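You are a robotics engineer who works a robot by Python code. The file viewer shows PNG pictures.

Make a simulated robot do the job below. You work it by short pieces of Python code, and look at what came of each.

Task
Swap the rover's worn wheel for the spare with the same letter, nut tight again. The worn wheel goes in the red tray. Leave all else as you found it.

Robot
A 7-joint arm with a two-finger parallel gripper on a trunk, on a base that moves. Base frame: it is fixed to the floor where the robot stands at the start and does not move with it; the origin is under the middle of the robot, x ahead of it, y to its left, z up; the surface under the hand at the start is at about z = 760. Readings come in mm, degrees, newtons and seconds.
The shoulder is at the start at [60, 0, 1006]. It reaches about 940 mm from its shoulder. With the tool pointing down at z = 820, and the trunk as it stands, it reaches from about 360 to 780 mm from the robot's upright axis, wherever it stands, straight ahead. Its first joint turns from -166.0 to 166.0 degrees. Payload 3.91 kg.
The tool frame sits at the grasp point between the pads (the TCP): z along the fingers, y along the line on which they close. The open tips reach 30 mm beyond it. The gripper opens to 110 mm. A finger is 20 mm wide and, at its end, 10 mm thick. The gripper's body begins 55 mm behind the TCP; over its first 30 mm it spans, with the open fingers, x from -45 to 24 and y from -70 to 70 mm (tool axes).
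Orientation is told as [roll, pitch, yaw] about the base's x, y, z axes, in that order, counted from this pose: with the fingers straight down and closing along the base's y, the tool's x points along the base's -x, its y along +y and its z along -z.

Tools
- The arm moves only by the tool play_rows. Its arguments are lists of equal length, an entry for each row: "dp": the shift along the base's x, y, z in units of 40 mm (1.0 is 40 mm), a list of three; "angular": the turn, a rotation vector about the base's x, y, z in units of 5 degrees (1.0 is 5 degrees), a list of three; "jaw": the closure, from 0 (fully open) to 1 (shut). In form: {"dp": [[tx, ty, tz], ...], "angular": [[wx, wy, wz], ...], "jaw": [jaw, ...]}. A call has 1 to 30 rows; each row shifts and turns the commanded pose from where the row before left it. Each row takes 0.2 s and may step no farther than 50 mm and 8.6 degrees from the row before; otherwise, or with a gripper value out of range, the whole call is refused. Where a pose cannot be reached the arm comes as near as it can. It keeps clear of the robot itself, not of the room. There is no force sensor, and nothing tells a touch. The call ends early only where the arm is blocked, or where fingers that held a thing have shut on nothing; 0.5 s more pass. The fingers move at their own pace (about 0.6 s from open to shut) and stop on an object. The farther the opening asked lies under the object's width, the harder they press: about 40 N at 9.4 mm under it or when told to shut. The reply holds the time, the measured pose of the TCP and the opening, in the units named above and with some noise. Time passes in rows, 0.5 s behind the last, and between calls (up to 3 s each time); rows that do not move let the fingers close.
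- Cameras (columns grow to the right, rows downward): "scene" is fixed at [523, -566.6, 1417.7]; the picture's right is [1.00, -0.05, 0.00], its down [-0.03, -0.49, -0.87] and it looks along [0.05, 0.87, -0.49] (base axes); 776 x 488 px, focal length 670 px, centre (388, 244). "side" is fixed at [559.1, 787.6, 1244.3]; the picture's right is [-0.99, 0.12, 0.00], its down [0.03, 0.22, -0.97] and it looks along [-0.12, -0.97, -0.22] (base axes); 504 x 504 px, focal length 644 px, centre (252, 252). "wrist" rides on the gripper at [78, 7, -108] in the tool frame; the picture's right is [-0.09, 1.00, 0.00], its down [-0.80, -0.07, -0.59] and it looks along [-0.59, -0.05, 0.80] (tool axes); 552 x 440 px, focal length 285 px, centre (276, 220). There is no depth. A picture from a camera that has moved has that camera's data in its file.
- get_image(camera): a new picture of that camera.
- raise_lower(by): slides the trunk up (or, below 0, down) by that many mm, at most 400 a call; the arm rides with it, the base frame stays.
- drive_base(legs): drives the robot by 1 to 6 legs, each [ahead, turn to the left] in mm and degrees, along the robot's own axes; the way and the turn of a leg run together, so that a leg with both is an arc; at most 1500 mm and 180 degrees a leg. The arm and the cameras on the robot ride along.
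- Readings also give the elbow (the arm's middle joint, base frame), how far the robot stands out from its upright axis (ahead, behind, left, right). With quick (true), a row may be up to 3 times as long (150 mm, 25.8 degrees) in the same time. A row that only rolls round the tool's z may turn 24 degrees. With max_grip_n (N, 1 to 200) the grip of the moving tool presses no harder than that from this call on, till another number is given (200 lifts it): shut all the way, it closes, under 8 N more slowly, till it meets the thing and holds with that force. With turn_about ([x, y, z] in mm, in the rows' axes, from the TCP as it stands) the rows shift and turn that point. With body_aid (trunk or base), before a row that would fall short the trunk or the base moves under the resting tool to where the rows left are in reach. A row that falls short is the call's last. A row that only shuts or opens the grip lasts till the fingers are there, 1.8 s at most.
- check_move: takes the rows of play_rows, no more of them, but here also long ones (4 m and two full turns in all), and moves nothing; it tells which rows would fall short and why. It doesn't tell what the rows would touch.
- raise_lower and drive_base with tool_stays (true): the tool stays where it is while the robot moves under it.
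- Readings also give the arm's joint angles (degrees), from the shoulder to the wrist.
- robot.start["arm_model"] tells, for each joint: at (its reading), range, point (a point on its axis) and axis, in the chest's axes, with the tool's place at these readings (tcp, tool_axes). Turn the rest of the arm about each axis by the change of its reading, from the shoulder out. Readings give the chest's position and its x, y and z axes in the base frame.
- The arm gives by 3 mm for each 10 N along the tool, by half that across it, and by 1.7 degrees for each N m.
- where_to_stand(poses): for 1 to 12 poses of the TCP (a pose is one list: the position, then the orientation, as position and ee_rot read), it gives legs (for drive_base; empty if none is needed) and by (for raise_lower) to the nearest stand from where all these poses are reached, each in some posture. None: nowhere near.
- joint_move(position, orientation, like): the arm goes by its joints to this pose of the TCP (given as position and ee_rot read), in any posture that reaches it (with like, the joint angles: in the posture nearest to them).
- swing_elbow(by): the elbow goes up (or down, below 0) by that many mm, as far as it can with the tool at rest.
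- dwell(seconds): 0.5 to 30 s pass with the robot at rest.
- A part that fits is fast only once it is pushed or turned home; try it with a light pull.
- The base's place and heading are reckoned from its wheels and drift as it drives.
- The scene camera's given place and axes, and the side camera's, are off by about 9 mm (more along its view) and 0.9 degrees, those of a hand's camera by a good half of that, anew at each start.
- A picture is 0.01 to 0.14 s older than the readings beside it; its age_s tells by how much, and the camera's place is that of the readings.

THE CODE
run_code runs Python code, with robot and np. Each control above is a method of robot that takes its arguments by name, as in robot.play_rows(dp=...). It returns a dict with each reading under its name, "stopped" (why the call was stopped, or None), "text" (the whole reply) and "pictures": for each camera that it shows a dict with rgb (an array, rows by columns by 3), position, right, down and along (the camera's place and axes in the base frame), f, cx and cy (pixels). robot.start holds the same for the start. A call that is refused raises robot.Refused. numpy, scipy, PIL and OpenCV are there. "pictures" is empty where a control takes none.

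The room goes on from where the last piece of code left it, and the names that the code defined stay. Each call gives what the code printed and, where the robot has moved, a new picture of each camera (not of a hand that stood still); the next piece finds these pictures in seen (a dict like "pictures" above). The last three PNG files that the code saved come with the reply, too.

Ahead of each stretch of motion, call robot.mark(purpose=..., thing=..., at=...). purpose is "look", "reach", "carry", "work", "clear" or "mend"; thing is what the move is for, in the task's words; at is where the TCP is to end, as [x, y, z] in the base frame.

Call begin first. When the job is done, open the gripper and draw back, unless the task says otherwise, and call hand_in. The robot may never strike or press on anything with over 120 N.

Request:
begin()

```text
The code runs in /workdir/runs/start0.
time_s: 0.0
position: [328.1, 282.3, 1184.0]
ee_rot: [0.0, -0.1, 0.1]
grip_width: 109.9
joint angles: [-55.0, 0.0, -8.5, 95.7, 0.0, 84.3, 46.6]
elbow: [86.6, 25.6, 1387.9]
trunk travel left (down, up): [-451.0, 159.0]
robot x, y, heading: [3.0, 0.1, 0.1]
stands out: [383.0, 250.0, 353.0, 258.0]
chest position: [0.1, 0.4, 1006.8]
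chest axes: [[1.0, 0.0, 0.0], [0.0, 1.0, -0.0001], [0.0, 0.0001, 1.0]]
at 0 s; pictures: scene, wrist, side
```

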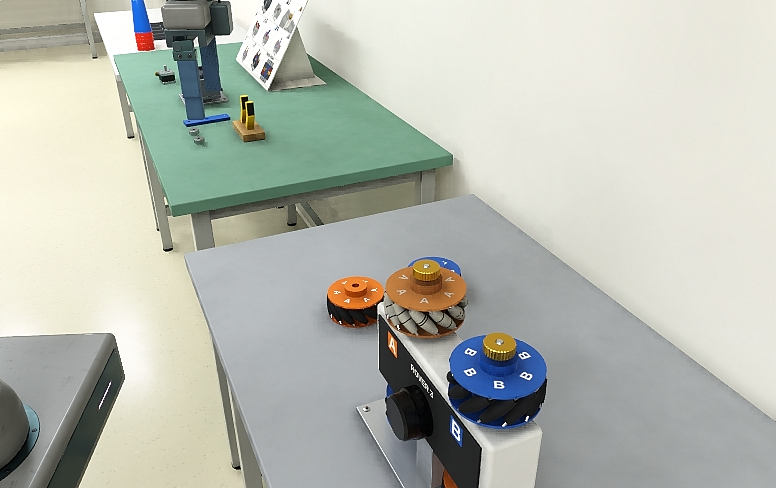

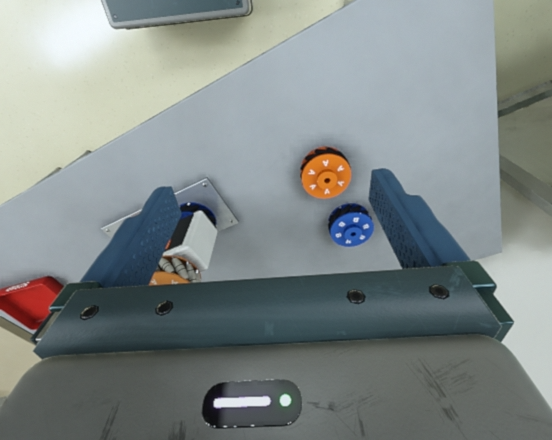

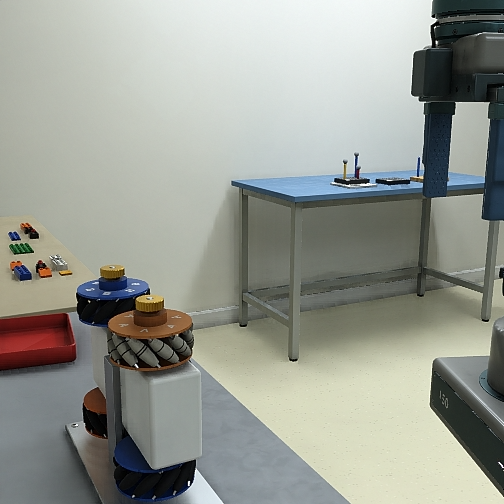

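```python
from PIL import Image
import cv2, json
S=robot.start
print({k:v for k,v in S.items() if k not in('pictures','text')})
for k,p in S['pictures'].items():
    print(k,{a:(np.round(b,4).tolist() if a!='rgb' else b.shape) for a,b in p.items()})
def crop(p,box,scale,name):
    im=Image.fromarray(p['rgb'] if isinstance(p,dict) else p).crop(box)
    im=im.resize((int(im.width*scale),int(im.height*scale)),Image.BICUBIC); im.save(name)
P0=S['pictures']
crop(P0['scene'],(310,238,570,488),4,'a.png')
crop(P0['side'],(0,244,260,504),4,'b.png')
crop(P0['wrist'],(0,100,400,340),3,'c.png')
```

```text
{'stopped': None, 'time_s': 0.0, 'position': [328.1, 282.3, 1184.0], 'ee_rot': [0.0, -0.1, 0.1], 'grip_width': 109.9, 'joint angles': [-55.0, 0.0, -8.5, 95.7, 0.0, 84.3, 46.6], 'elbow': [86.6, 25.6, 1387.9], 'trunk travel left (down, up)': [-451.0, 159.0], 'robot x, y, heading': [3.0, 0.1, 0.1], 'stands out': [383.0, 250.0, 353.0, 258.0], 'chest position': [0.1, 0.4, 1006.8], 'chest axes': [[1.0, 0.0, 0.0], [0.0, 1.0, -0.0001], [0.0, 0.0001, 1.0]], 'arm_model': {'at': [-55.02, -0.04, -8.45, 95.74, -0.01, 84.3, 46.56], 'range': [[-164.0, 164.0], [-84.0, 118.0], [-147.0, 147.0], [2.0, 147.0], [-164.0, 164.0], [-115.0, 115.0], [-172.0, 172.0]], 'point': [[60.0, -0.1, -159.9], [60.0, -0.2, 0.1], [59.9, -0.2, 114.1], [85.8, 27.0, 380.1], [165.0, 110.7, 406.6], [327.8, 282.7, 383.0], [327.9, 282.7, 313.0]], 'axis': [[0.0, 0.0001, -1.0], [-0.8193, 0.5733, 0.0001], [-0.0004, -0.0007, 1.0], [-0.7262, 0.6875, 0.0002], [0.6841, 0.7226, -0.0992], [-0.7262, 0.6875, 0.0], [0.0001, 0.0001, -1.0]], 'slides': [False, False, False, False, False, False, False], 'tcp': [327.9, 282.7, 178.0], 'tool_axes': [[-1.0, -0.0001, -0.0001], [-0.0001, 1.0, 0.0001], [0.0001, 0.0001, -1.0]]}}
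scene {'position': [523.0, -566.6, 1417.7], 'right': [0.9986, -0.0528, 0.0], 'down': [-0.0259, -0.4899, -0.8714], 'along': [0.046, 0.8702, -0.4906], 'f': 670.4, 'cx': 388.0, 'cy': 244.0, 'age_s': 0.029, 'rgb': (488, 776, 3)}
wrist {'position': [251.0, 290.5, 1291.2], 'right': [0.0871, 0.9962, -0.0011], 'down': [0.8019, -0.0695, 0.5935], 'along': [0.5911, -0.0525, -0.8049], 'f': 285.0, 'cx': 276.0, 'cy': 220.0, 'age_s': 0.029, 'rgb': (440, 552, 3)}
side {'position': [559.1, 787.6, 1244.3], 'right': [-0.9929, 0.1191, 0.0], 'down': [0.0267, 0.2224, -0.9746], 'along': [-0.1161, -0.9677, -0.224], 'f': 643.6, 'cx': 252.0, 'cy': 252.0, 'age_s': 0.034, 'rgb': (504, 504, 3)}
at 0 s; pictures: a.png, b.png, c.png
```

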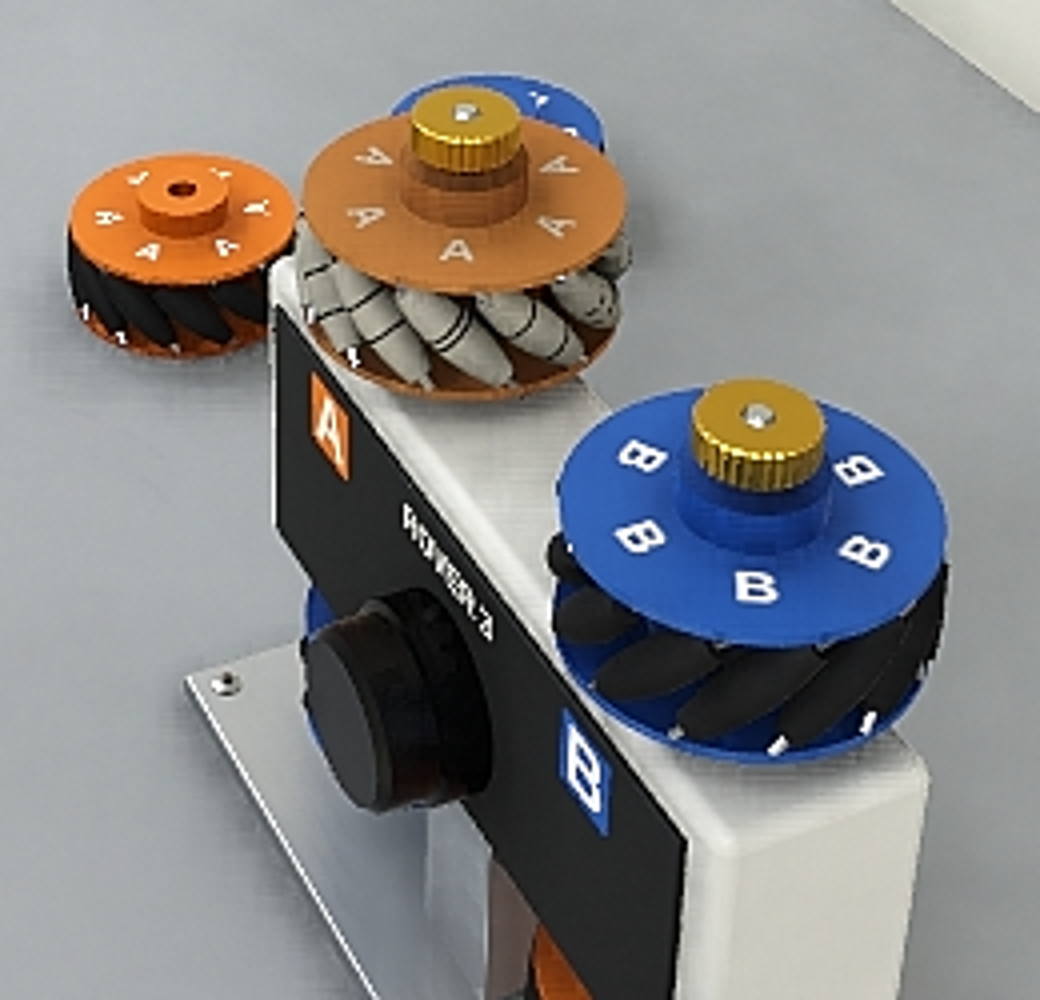

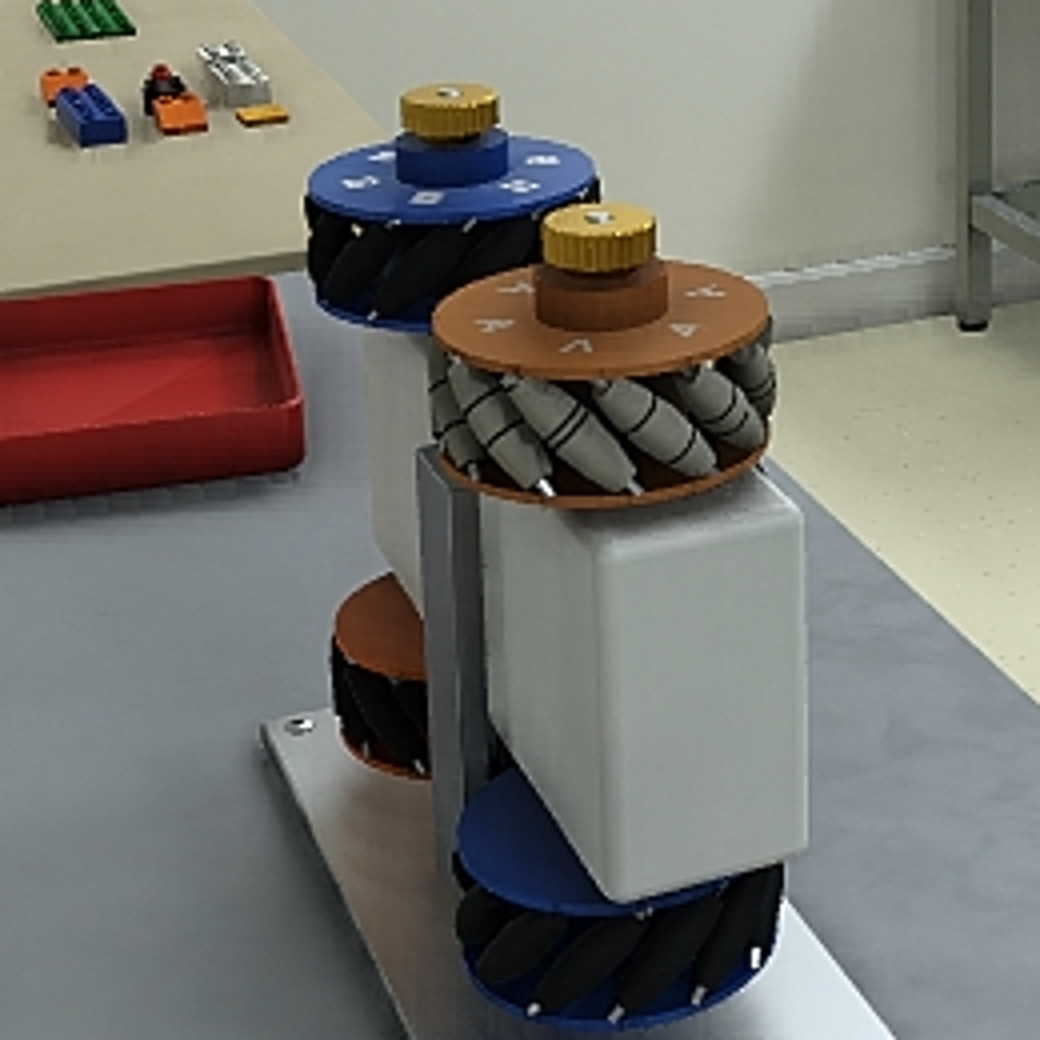

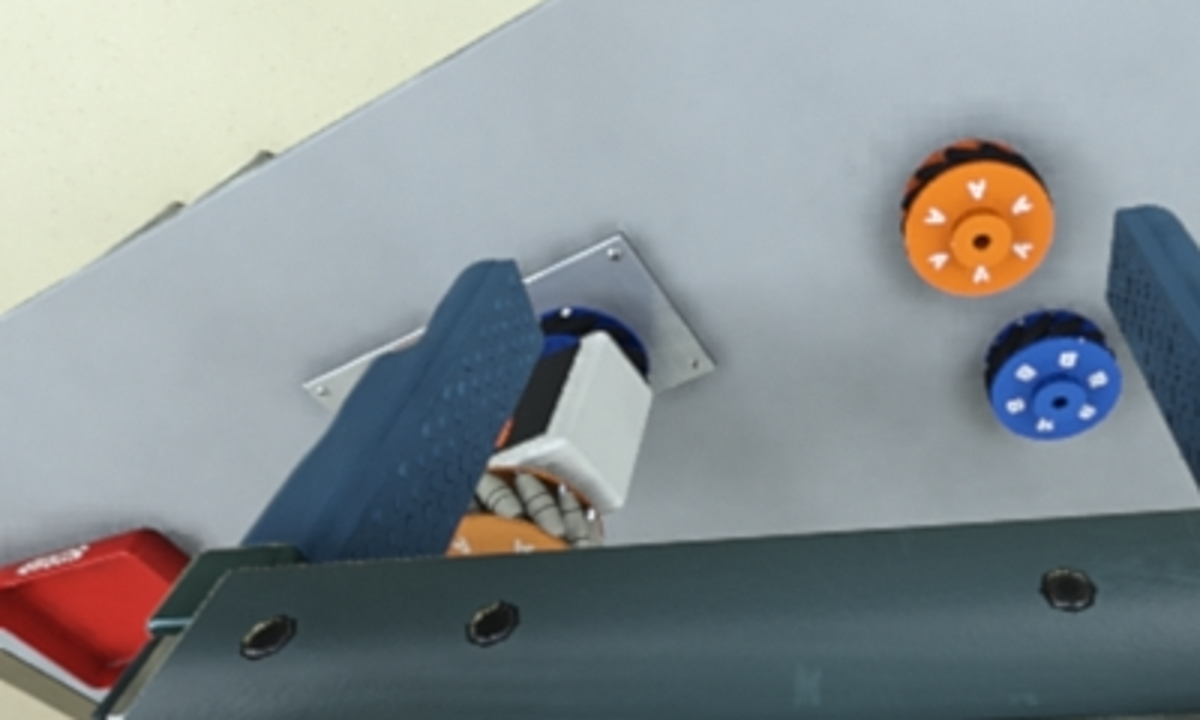

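```python
def ray(p,u,v):
    d=np.array(p['along'])+np.array(p['right'])*(u-p['cx'])/p['f']+np.array(p['down'])*(v-p['cy'])/p['f']
    return np.array(p['position'],float),d/np.linalg.norm(d)
def proj(p,X):
    d=np.array(X,float)-np.array(p['position'])
    z=d@np.array(p['along'])
    return np.stack([p['cx']+p['f']*(d@np.array(p['right']))/z,p['cy']+p['f']*(d@np.array(p['down']))/z],-1)
def tri(*obs):
    A=np.zeros((3,3));b=np.zeros(3);R=[]
    for p,u,v in obs:
        o,d=ray(p,u,v);M=np.eye(3)-np.outer(d,d);A+=M;b+=M@o;R.append((o,M))
    X=np.linalg.solve(A,b)
    return X.round(1),[round(float(np.linalg.norm(M@(X-o))),1) for o,M in R]
def onz(p,u,v,z):
    o,d=ray(p,u,v);return (o+d*(z-o[2])/d[2]).round(1)
sc,si,wr=P0['scene'],P0['side'],P0['wrist']
print('nutA',tri((sc,426.5,266.3),(si,149.8,298.5)))
print('nutB',tri((sc,499.5,342),(si,112.5,267.5)))
print('spareA',tri((sc,310+182/4,238+189/4),(wr,982/3,100+241/3)))
print('screw',tri((sc,310+226/4,238+683/4),(wr,614/3,100+253/3)))
print('screws',onz(wr,614/3,100+253/3,768),onz(wr,696/3,100+363/3,768),onz(wr,322/3,100+390/3,768),onz(si,299/4,244+724/4,768))
print('tray',onz(si,300/4,244+402/4,800),onz(si,272/4,244+278/4,800),onz(si,300/4,244+468/4,760),onz(wr,150/3,100+530/3,760))
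print('spareB',onz(wr,1060/3,100+402/3,812))
def avg(cam,n=8):
    L=[robot.get_image(camera=cam)['pictures'][cam] for i in range(n)]
    p=dict(L[-1]);p['rgb']=np.mean([l['rgb'] for l in L],0).round().astype(np.uint8)
    for k in('position','right','down','along'):p[k]=np.mean([l[k] for l in L],0)
    return p
r=robot.get_image(camera='scene');print(r['text'])
A0={c:avg(c,4) for c in('scene','side','wrist')}
crop(A0['scene'],(320,245,480,345),7,'a.png')
crop(A0['side'],(70,255,210,375),8,'b.png')
crop(A0['side'],(384,0,504,240),4,'c.png')
```

```text
nutA (array([ 595.5,   70.9, 1027.7]), [4.3, 4.3])
nutB (array([ 649.6,  -72.9, 1030.1]), [3.8, 3.8])
spareA (array([517.6, 364.2, 815.7]), [1.2, 1.2])
screw (array([528.5, 118.4, 774.2]), [1.6, 1.6])
screws [530.2 116.  768. ] [629.4 155.9 768. ] [ 630.1 -139.9  768. ] [ 720.4 -134.4  768. ]
tray [ 755.3 -394.3  800. ] [ 797.7 -586.1  800. ] [ 760.1 -410.9  760. ] [ 778.7 -372.5  760. ]
spareB [654.9 422.9 812. ]
taken
at 0 s; pictures: a.png, b.png, c.png
```

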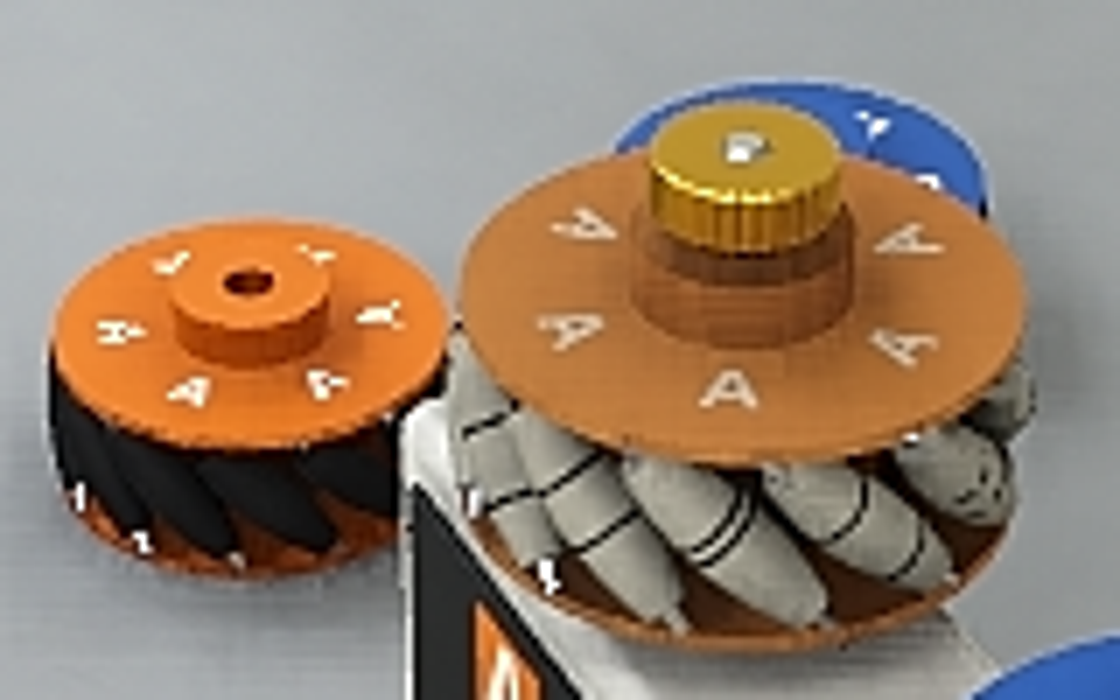

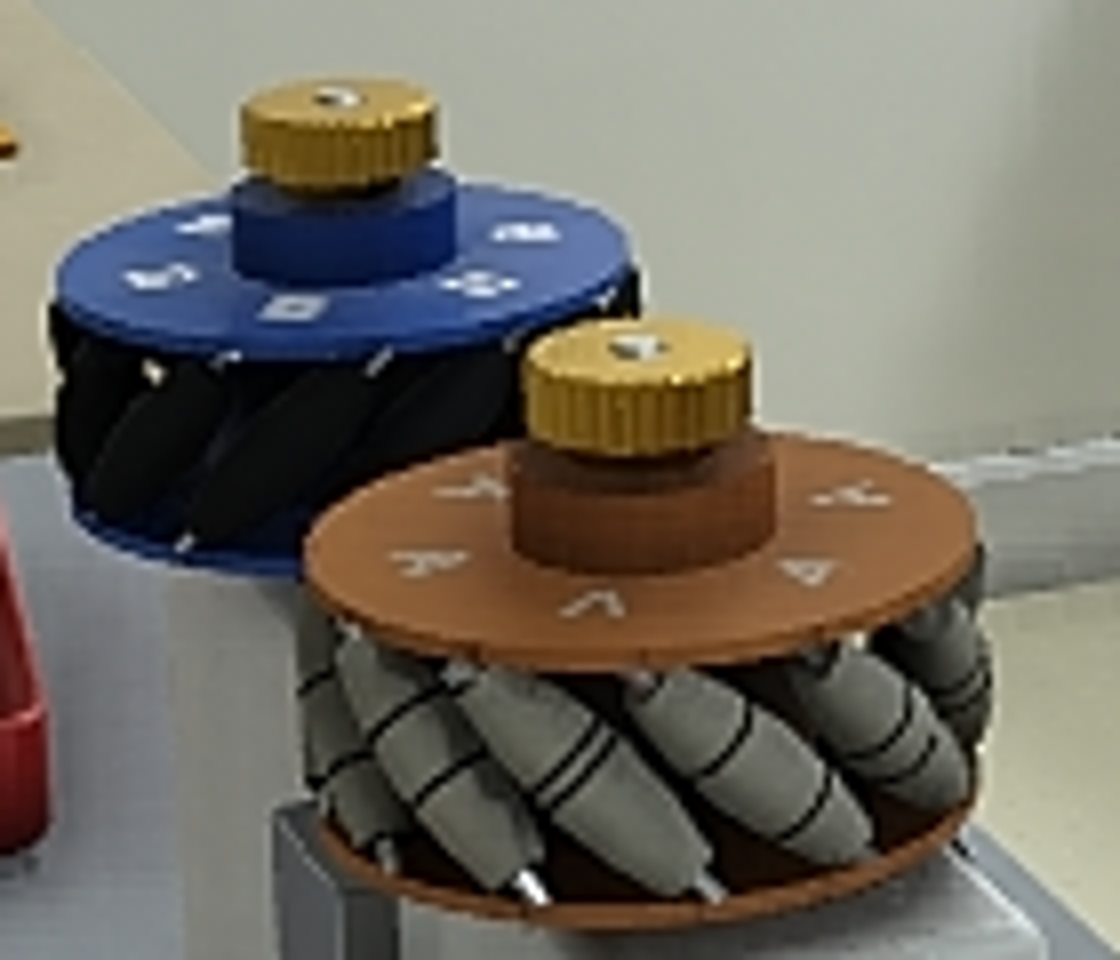

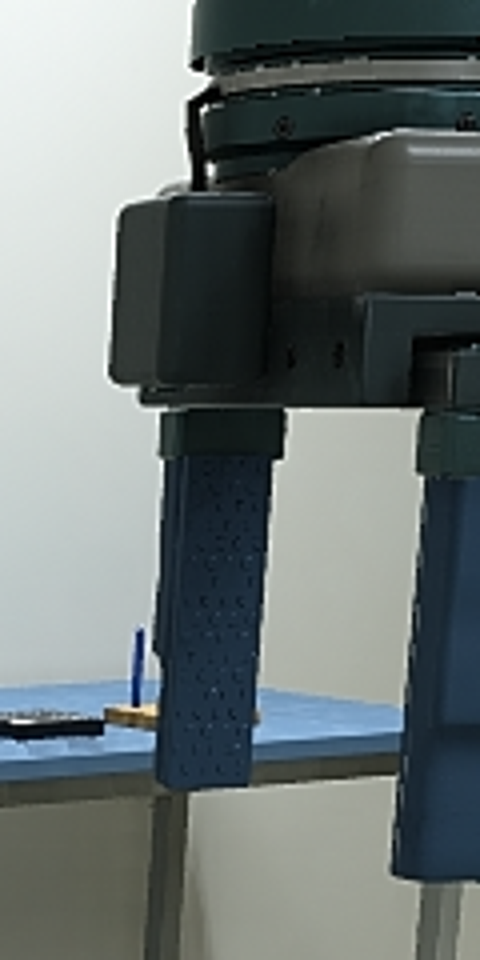

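```python
sc,si,wr=A0['scene'],A0['side'],A0['wrist']
print('edge wrist',[onz(wr,u,v,760) for u,v in[(0,204),(181,100),(355,0),(495,0),(501,252)]])
print('edge scene',[onz(sc,u,v,760) for u,v in[(185,254),(270,487),(474,194),(775,420)]])
print('edge side',[onz(si,u,v,760) for u,v in[(195,360),(345,503),(75,311)]])
print('body',tri((sc,113,335),(wr,246,8)),tri((si,434,360),(wr,114,22)))
crop(wr,(0,240,120,360),8,'a.png')
crop(si,(0,290,120,390),8,'b.png')
crop(wr,(0,0,552,440),2,'c.png')
for t in [(850,-450),(830,-450)]:
  print(robot.where_to_stand(poses=[[595,71,1045,0,0,0],[595,71,1130,0,0,0],[518,364,830,0,0,0],[t[0],t[1],830,0,0,0],[t[0],t[1],930,0,0,0]])['text'])
```

```text
edge wrist [array([ 544. , -352.5,  760. ]), array([364.1, 111.5, 760. ]), array([249.4, 407.1, 760. ]), array([267.4, 612.7, 760. ]), array([789.9, 812.4, 760. ])]
edge scene [array([187.7, 581.2, 760. ]), array([409.5,   5.8, 760. ]), array([795. , 824.1, 760. ]), array([1085.9,   83.5,  760. ])]
edge side [array([ 529.5, -388.2,  760. ]), array([359.3,  95.1, 760. ]), array([ 805.5, -727.2,  760. ])]
body (array([209. , 236.6, 834.5]), [39.6, 39.6]) (array([256.8, 125.4, 953.3]), [11.8, 11.8])
legs: [[0.0, -26.6], [335.4, 0.0], [0.0, 26.6]]
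by: 100.0
legs: [[0.0, -26.6], [335.4, 0.0], [0.0, 26.6]]
by: 100.0
at 0 s; pictures: scene, wrist, side, a.png, b.png, c.png
```

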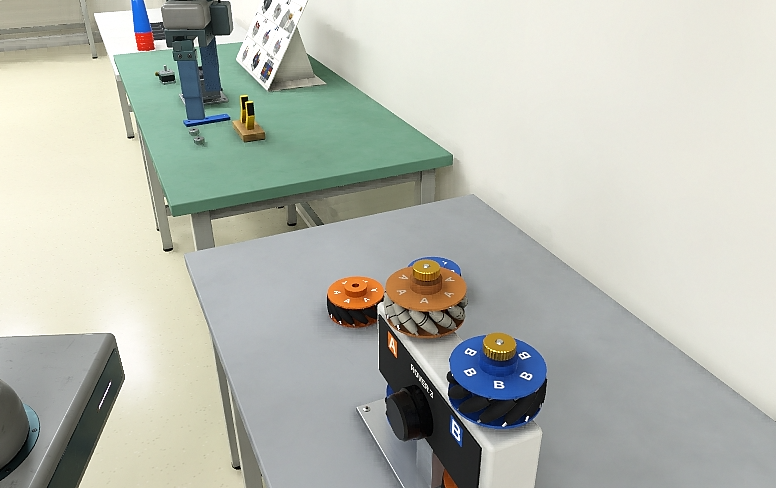

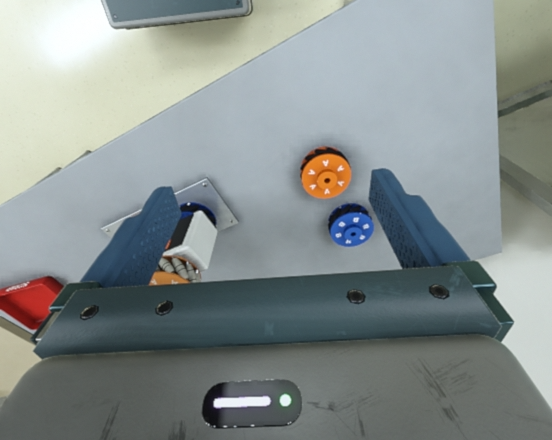

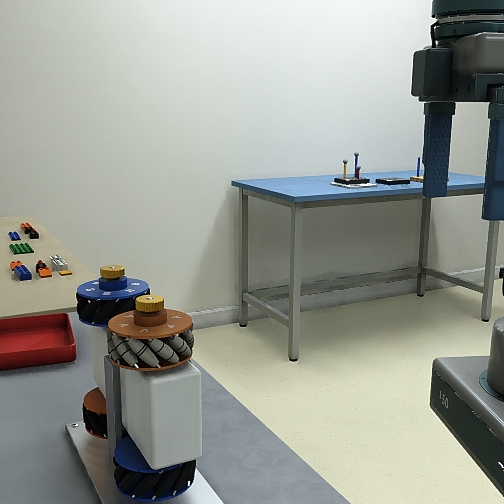

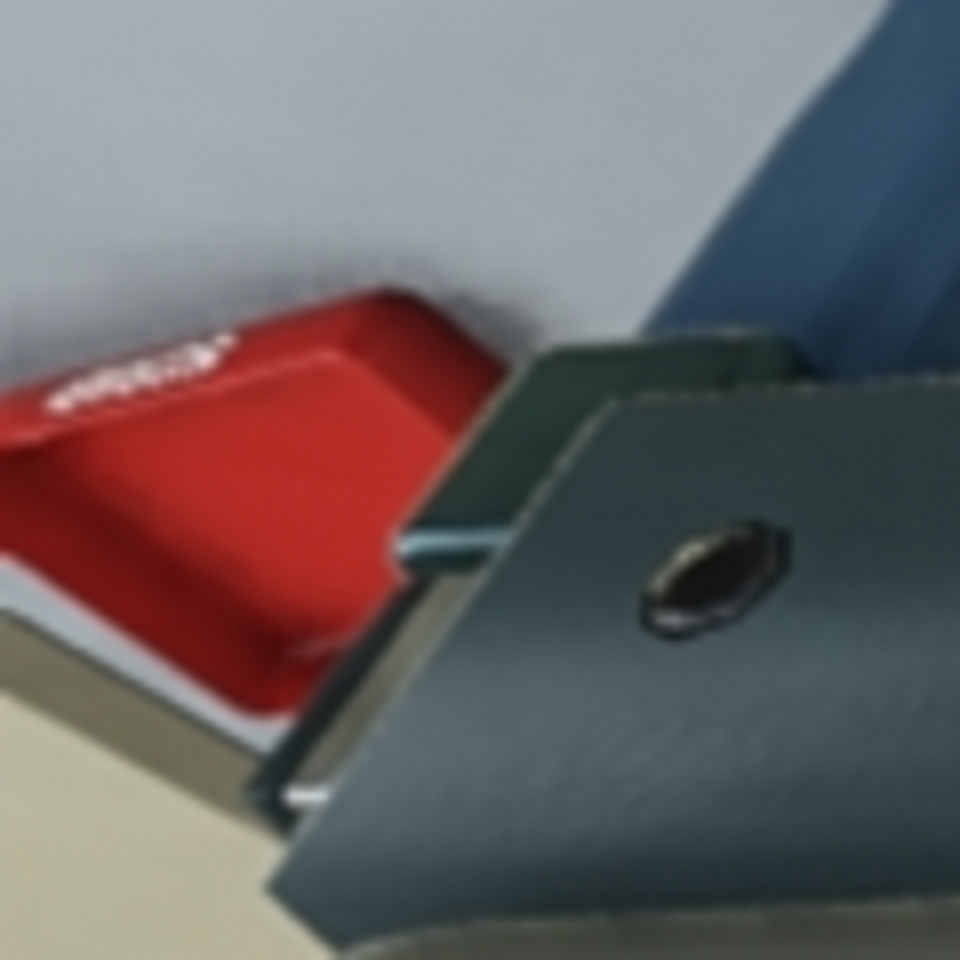

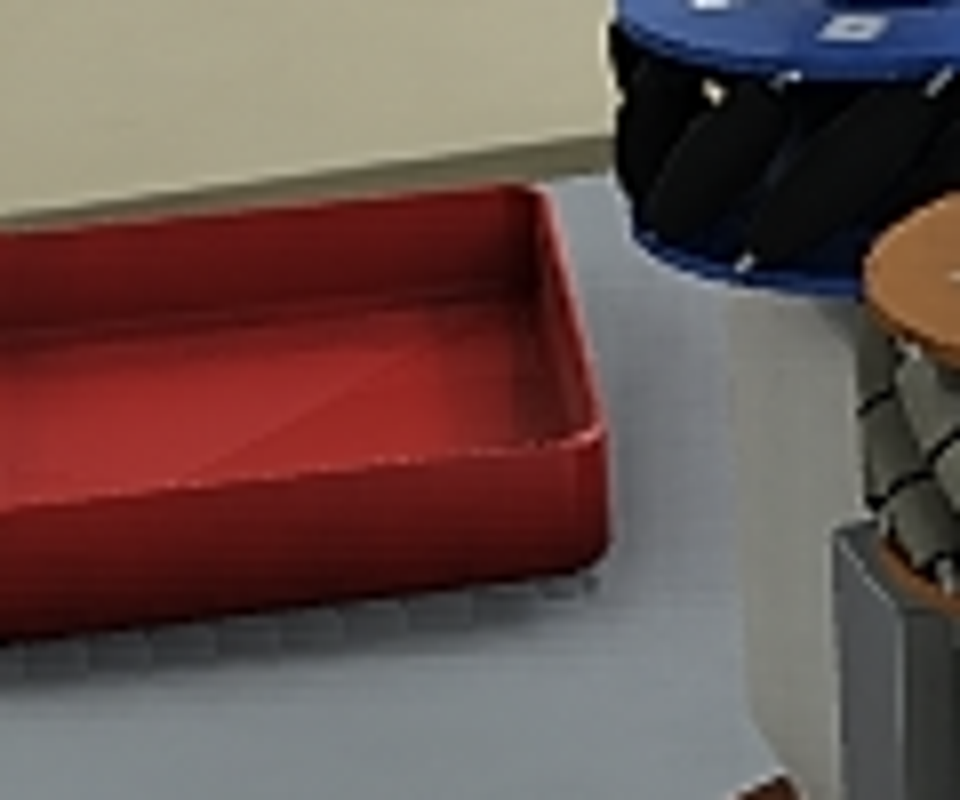

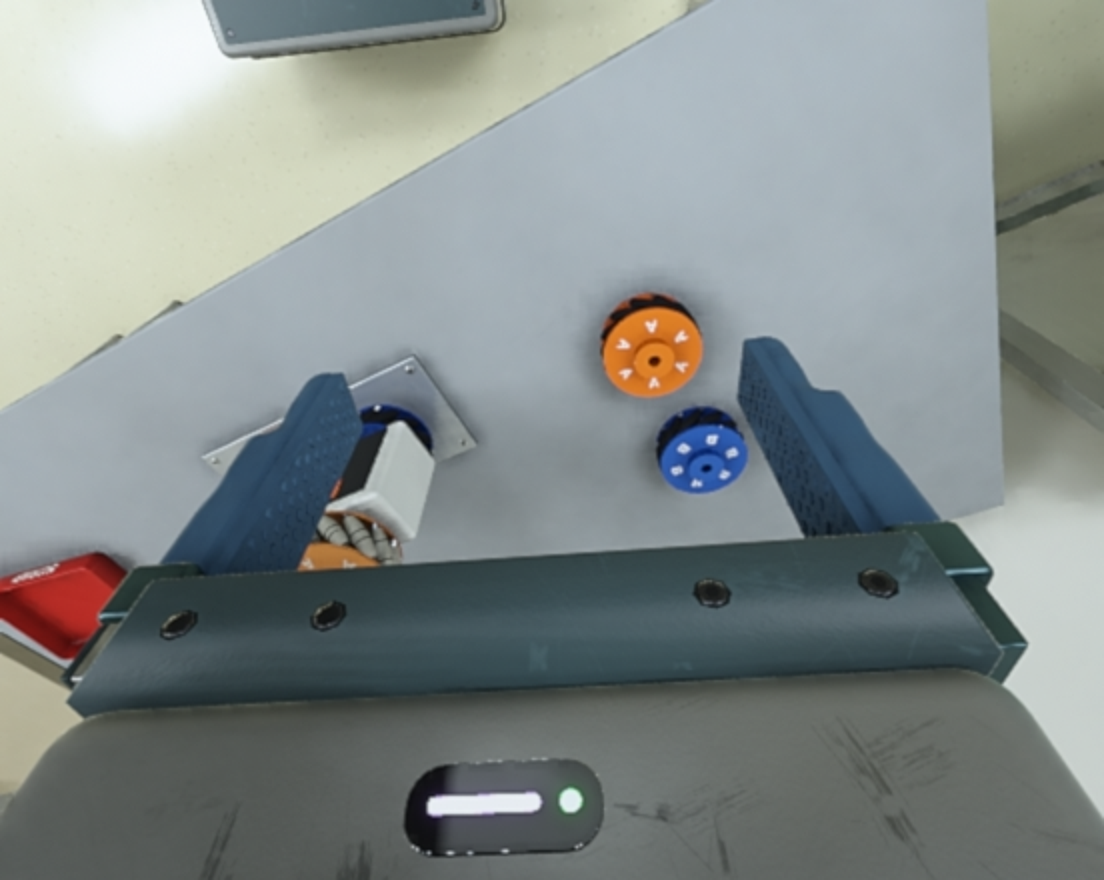

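```python
for z in(795,800,805):
  print(z,'tray top',onz(wr,340/8,240+355/8,z),onz(wr,255/8,240+722/8,z),onz(wr,0,240+553/8,z),onz(wr,0,240+450/8,z),'|',onz(si,600/8,290+437/8,z),onz(si,537/8,290+183/8,z),onz(si,0,290+508/8,z),onz(si,0,290+235/8,z))
for z in (820,830,840,850):print(z,'trunk',onz(sc,113,335,z),onz(si,434,360,z))
for z in (150,200,250,300):print(z,'base',onz(wr,110,29,z),onz(wr,252,15,z))
from scipy.spatial.transform import Rotation as Rot
from scipy.optimize import least_squares
AM=S['arm_model']
def fk(q,chest=(0,0,1006.8),hd=0,full=False):
    R=np.eye(3);t=np.zeros(3);pts=[]
    for i in range(7):
        a=np.array(AM['axis'][i]);a=a/np.linalg.norm(a);p=np.array(AM['point'][i])
        pts.append(R@p+t)
        Ri=Rot.from_rotvec(a*np.radians(q[i]-AM['at'][i])).as_matrix()
        t=t+R@(p-Ri@p);R=R@Ri
    H=Rot.from_euler('z',hd,degrees=True).as_matrix()
    P=H@(R@np.array(AM['tcp'])+t)+chest;Rt=H@R@np.array(AM['tool_axes']).T
    return (P,Rt,[H@p+chest for p in pts]) if full else (P,Rt)
print(fk(S['joint angles']))
r=robot.check_move(dp=[[(595-328)/40,(71-282)/40,-60/40],[0,0,-2]],angular=[[0,0,0],[0,0,0]],jaw=[0,0]);print(r)
```

```text
795 tray top [ 770.1 -364.5  795. ] [ 965.2 -515.3  795. ] [ 859.  -543.4  795. ] [ 805.9 -506.3  795. ] | [ 757.4 -406.9  795. ] [ 803.  -606.2  795. ] [ 888.5 -377.3  795. ] [ 938.7 -578.2  795. ]
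800 tray top [ 764.9 -357.9  800. ] [ 958.  -507.2  800. ] [ 852.9 -535.   800. ] [ 800.3 -498.3  800. ] | [ 755.2 -393.6  800. ] [ 800.3 -590.7  800. ] [ 884.8 -364.3  800. ] [ 934.5 -563.   800. ]
805 tray top [ 759.6 -351.3  805. ] [ 950.8 -499.   805. ] [ 846.7 -526.6  805. ] [ 794.7 -490.3  805. ] | [ 753.  -380.3  805. ] [ 797.6 -575.2  805. ] [ 881.1 -351.4  805. ] [ 930.3 -547.8  805. ]
820 trunk [162.6 243.6 820. ] [ 129.5 -194.1  820. ]
830 trunk [168.6 230.  830. ] [ 139.6 -171.   830. ]
840 trunk [174.7 216.5 840. ] [ 149.7 -147.9  840. ]
850 trunk [180.7 202.9 850. ] [ 159.9 -124.7  850. ]
150 base [ 253.8 -266.   150. ] [257.4 210.4 150. ]
200 base [ 253.7 -241.6  200. ] [257.2 214.  200. ]
250 base [ 253.6 -217.2  250. ] [256.9 217.5 250. ]
300 base [ 253.4 -192.9  300. ] [256.6 221.  300. ]
(array([ 328.38797856,  282.60095502, 1184.77664593]), array([[-9.99998321e-01,  1.83721421e-03,  5.36325110e-05],
       [ 1.83721246e-03,  9.99998310e-01,  1.54309393e-04],
       [-5.33389220e-05,  1.54417667e-04, -9.99999997e-01]]))
{'stopped': None, 'text': 'every row is in reach', 'every row is in reach': '', 'pictures': {}}
at 0 s; pictures: scene, wrist, side
```

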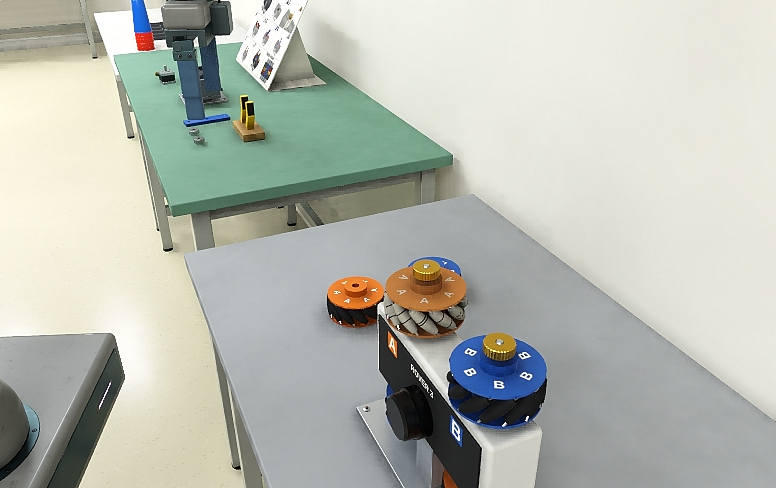

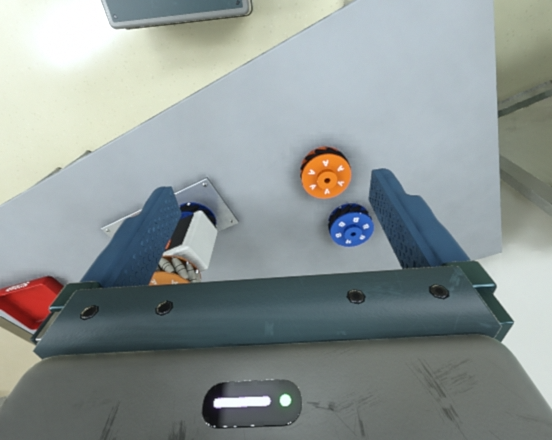

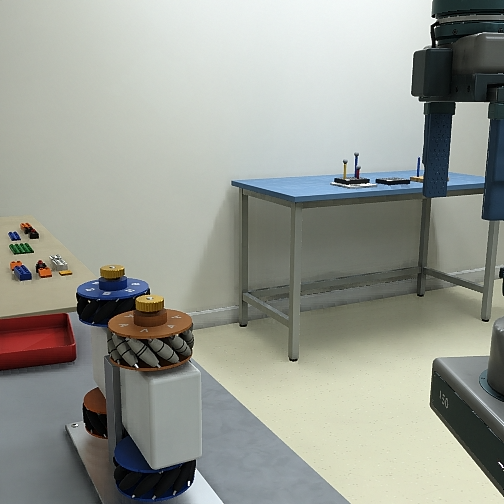

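```python
crop(sc,(0,300,280,488),4,'a.png')
crop(si,(384,280,504,504),4,'b.png')
print('legs',onz(wr,90,151,0),onz(wr,59,168,0),onz(wr,345,3,0),onz(sc,236,468,0))
for z in (820,830,840,850):print(z,'trunk',onz(sc,113,335,z),onz(sc,40,487,z),onz(sc,0,337,z),'|',onz(si,434,360,z),onz(si,503,430,z),onz(si,485,357,z))
```

```text
legs [ 714.3 -643.7    0. ] [ 786.6 -839.3    0. ] [252.7 538.7   0. ] [180.1 736.3  -0. ]
820 trunk [162.6 243.6 820. ] [166. -33. 820.] [-5.000e-01  2.474e+02  8.200e+02] | [ 129.5 -194.1  820. ] [132.7  48.5 820. ] [  37.1 -196.5  820. ]
830 trunk [168.6 230.  830. ] [171.9 -41.9 830. ] [  8.3 233.8 830. ] | [ 139.6 -171.   830. ] [142.8  65.9 830. ] [  49.4 -173.3  830. ]
840 trunk [174.7 216.5 840. ] [177.9 -50.8 840. ] [ 17.  220.2 840. ] | [ 149.7 -147.9  840. ] [152.8  83.3 840. ] [  61.7 -150.1  840. ]
850 trunk [180.7 202.9 850. ] [183.9 -59.7 850. ] [ 25.8 206.6 850. ] | [ 159.9 -124.7  850. ] [162.9 100.7 850. ] [  74.  -126.9  850. ]
at 0 s; pictures: a.png, b.png
```

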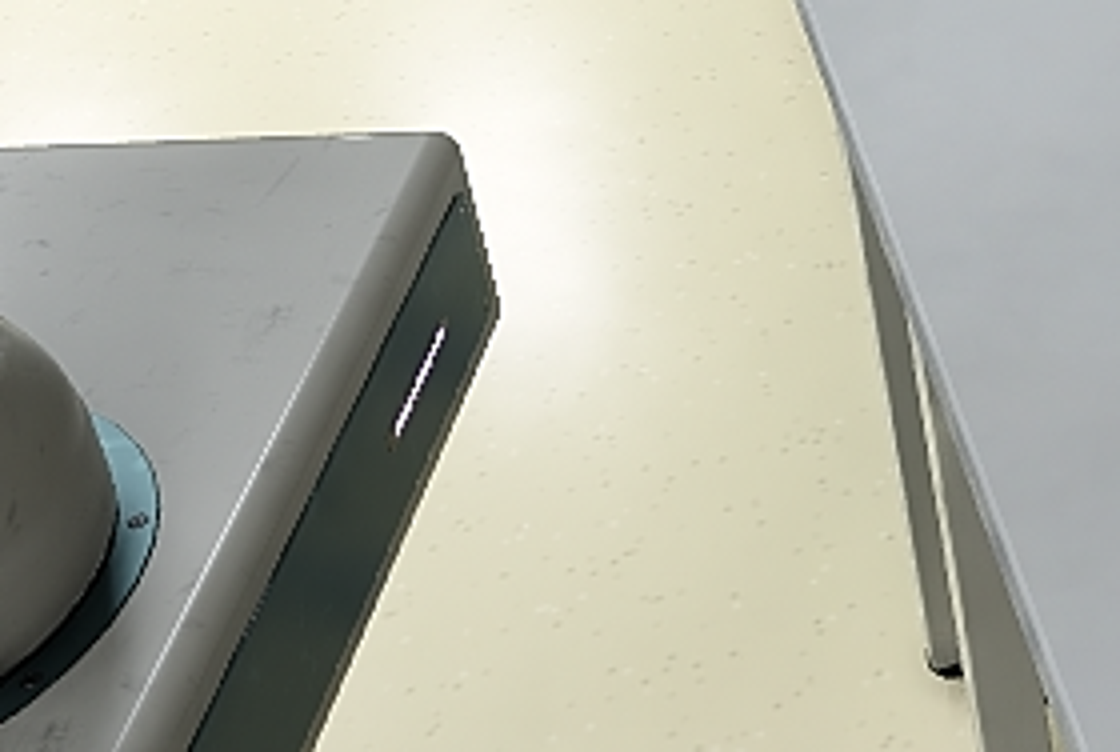

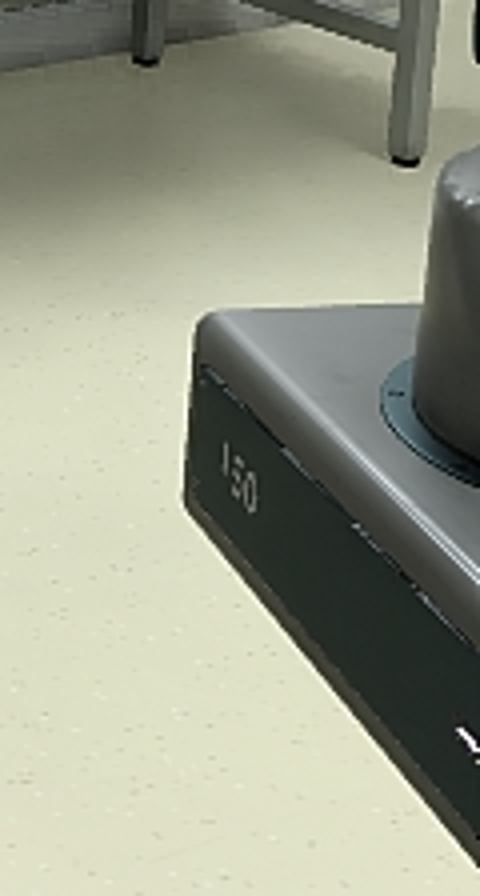

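```python
robot.mark(purpose="reach",thing="nut of the worn wheel",at=[523,32,1184])
r=robot.drive_base(legs=[[0,-70],[130,0],[170,65]])
print(r['text'])
last=r
```

```text
time_s: 7.0
position: [524.0, 35.2, 1183.2]
ee_rot: [0.0, -0.1, -4.8]
grip_width: 109.9
joint angles: [-55.0, 0.0, -8.4, 95.7, 0.0, 84.3, 46.6]
elbow: [260.7, -199.5, 1386.1]
trunk travel left (down, up): [-451.0, 159.0]
robot x, y, heading: [175.8, -219.1, -4.8]
stands out: [383.0, 257.0, 354.0, 258.0]
chest position: [172.6, -220.9, 1006.3]
chest axes: [[0.9964, -0.0843, 0.0001], [0.0843, 0.9964, -0.0002], [-0.0001, 0.0002, 1.0]]
at 7 s; pictures: scene, wrist, side
```

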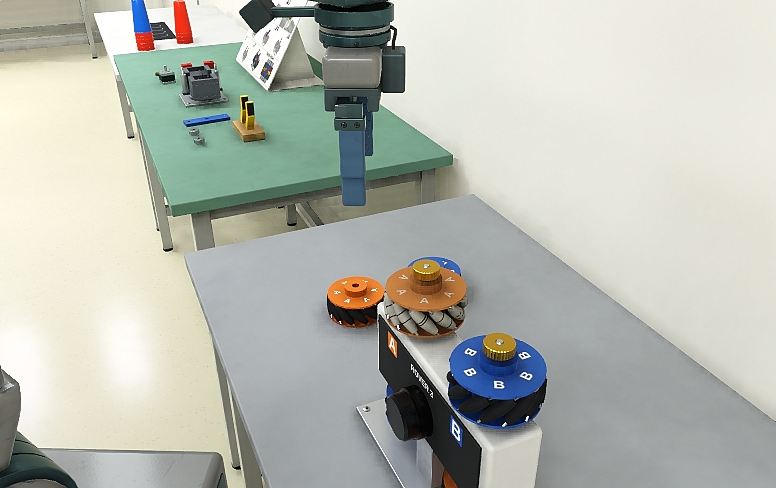

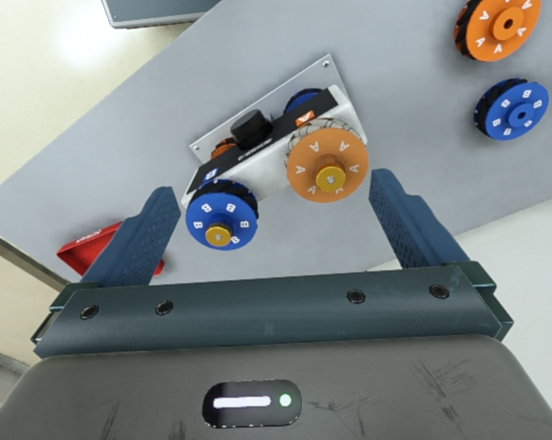

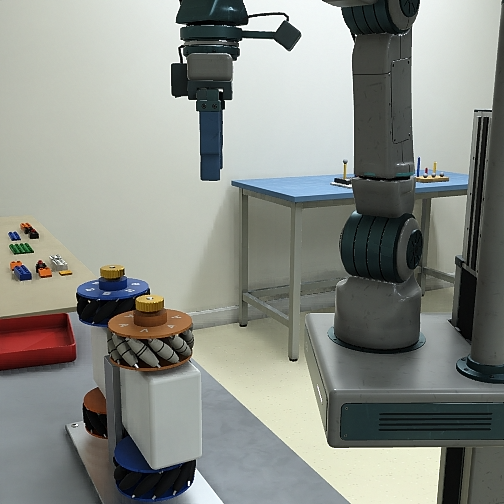

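```python
L=[robot.get_image(camera='wrist') for i in range(5)]
print(L[0].keys())
for l in L:p=l['pictures']['wrist'];print(p['position'],p['right'],p['along'])
A1={c:avg(c,4) for c in('scene','side','wrist')}
crop(A1['wrist'],(140,100,420,280),5,'a.png')
crop(A1['scene'],(310,80,410,220),7,'b.png')
crop(A1['side'],(165,70,255,195),8,'c.png')
w=A1['wrist']
print(tri((sc,426.5,266.3),(si,149.8,298.5),(w,331,179)))
```

```text
dict_keys(['stopped', 'text', 'taken', 'pictures'])
[ 446.1   48.7 1291.2] [ 1.720e-01  9.851e-01 -6.000e-04] [ 0.5868 -0.1029 -0.8031]
[ 446.1   48.7 1291.2] [ 1.720e-01  9.851e-01 -6.000e-04] [ 0.5868 -0.1029 -0.8031]
[ 446.1   48.7 1291.2] [ 1.720e-01  9.851e-01 -6.000e-04] [ 0.5868 -0.1029 -0.8031]
[ 446.1   48.7 1291.2] [ 1.720e-01  9.851e-01 -6.000e-04] [ 0.5868 -0.1029 -0.8031]
[ 446.1   48.7 1291.2] [ 1.720e-01  9.851e-01 -6.000e-04] [ 0.5868 -0.1029 -0.8031]
(array([ 595.8,   77.9, 1027.2]), [5.3, 5.2, 2.6])
at 7 s; pictures: a.png, b.png, c.png
```

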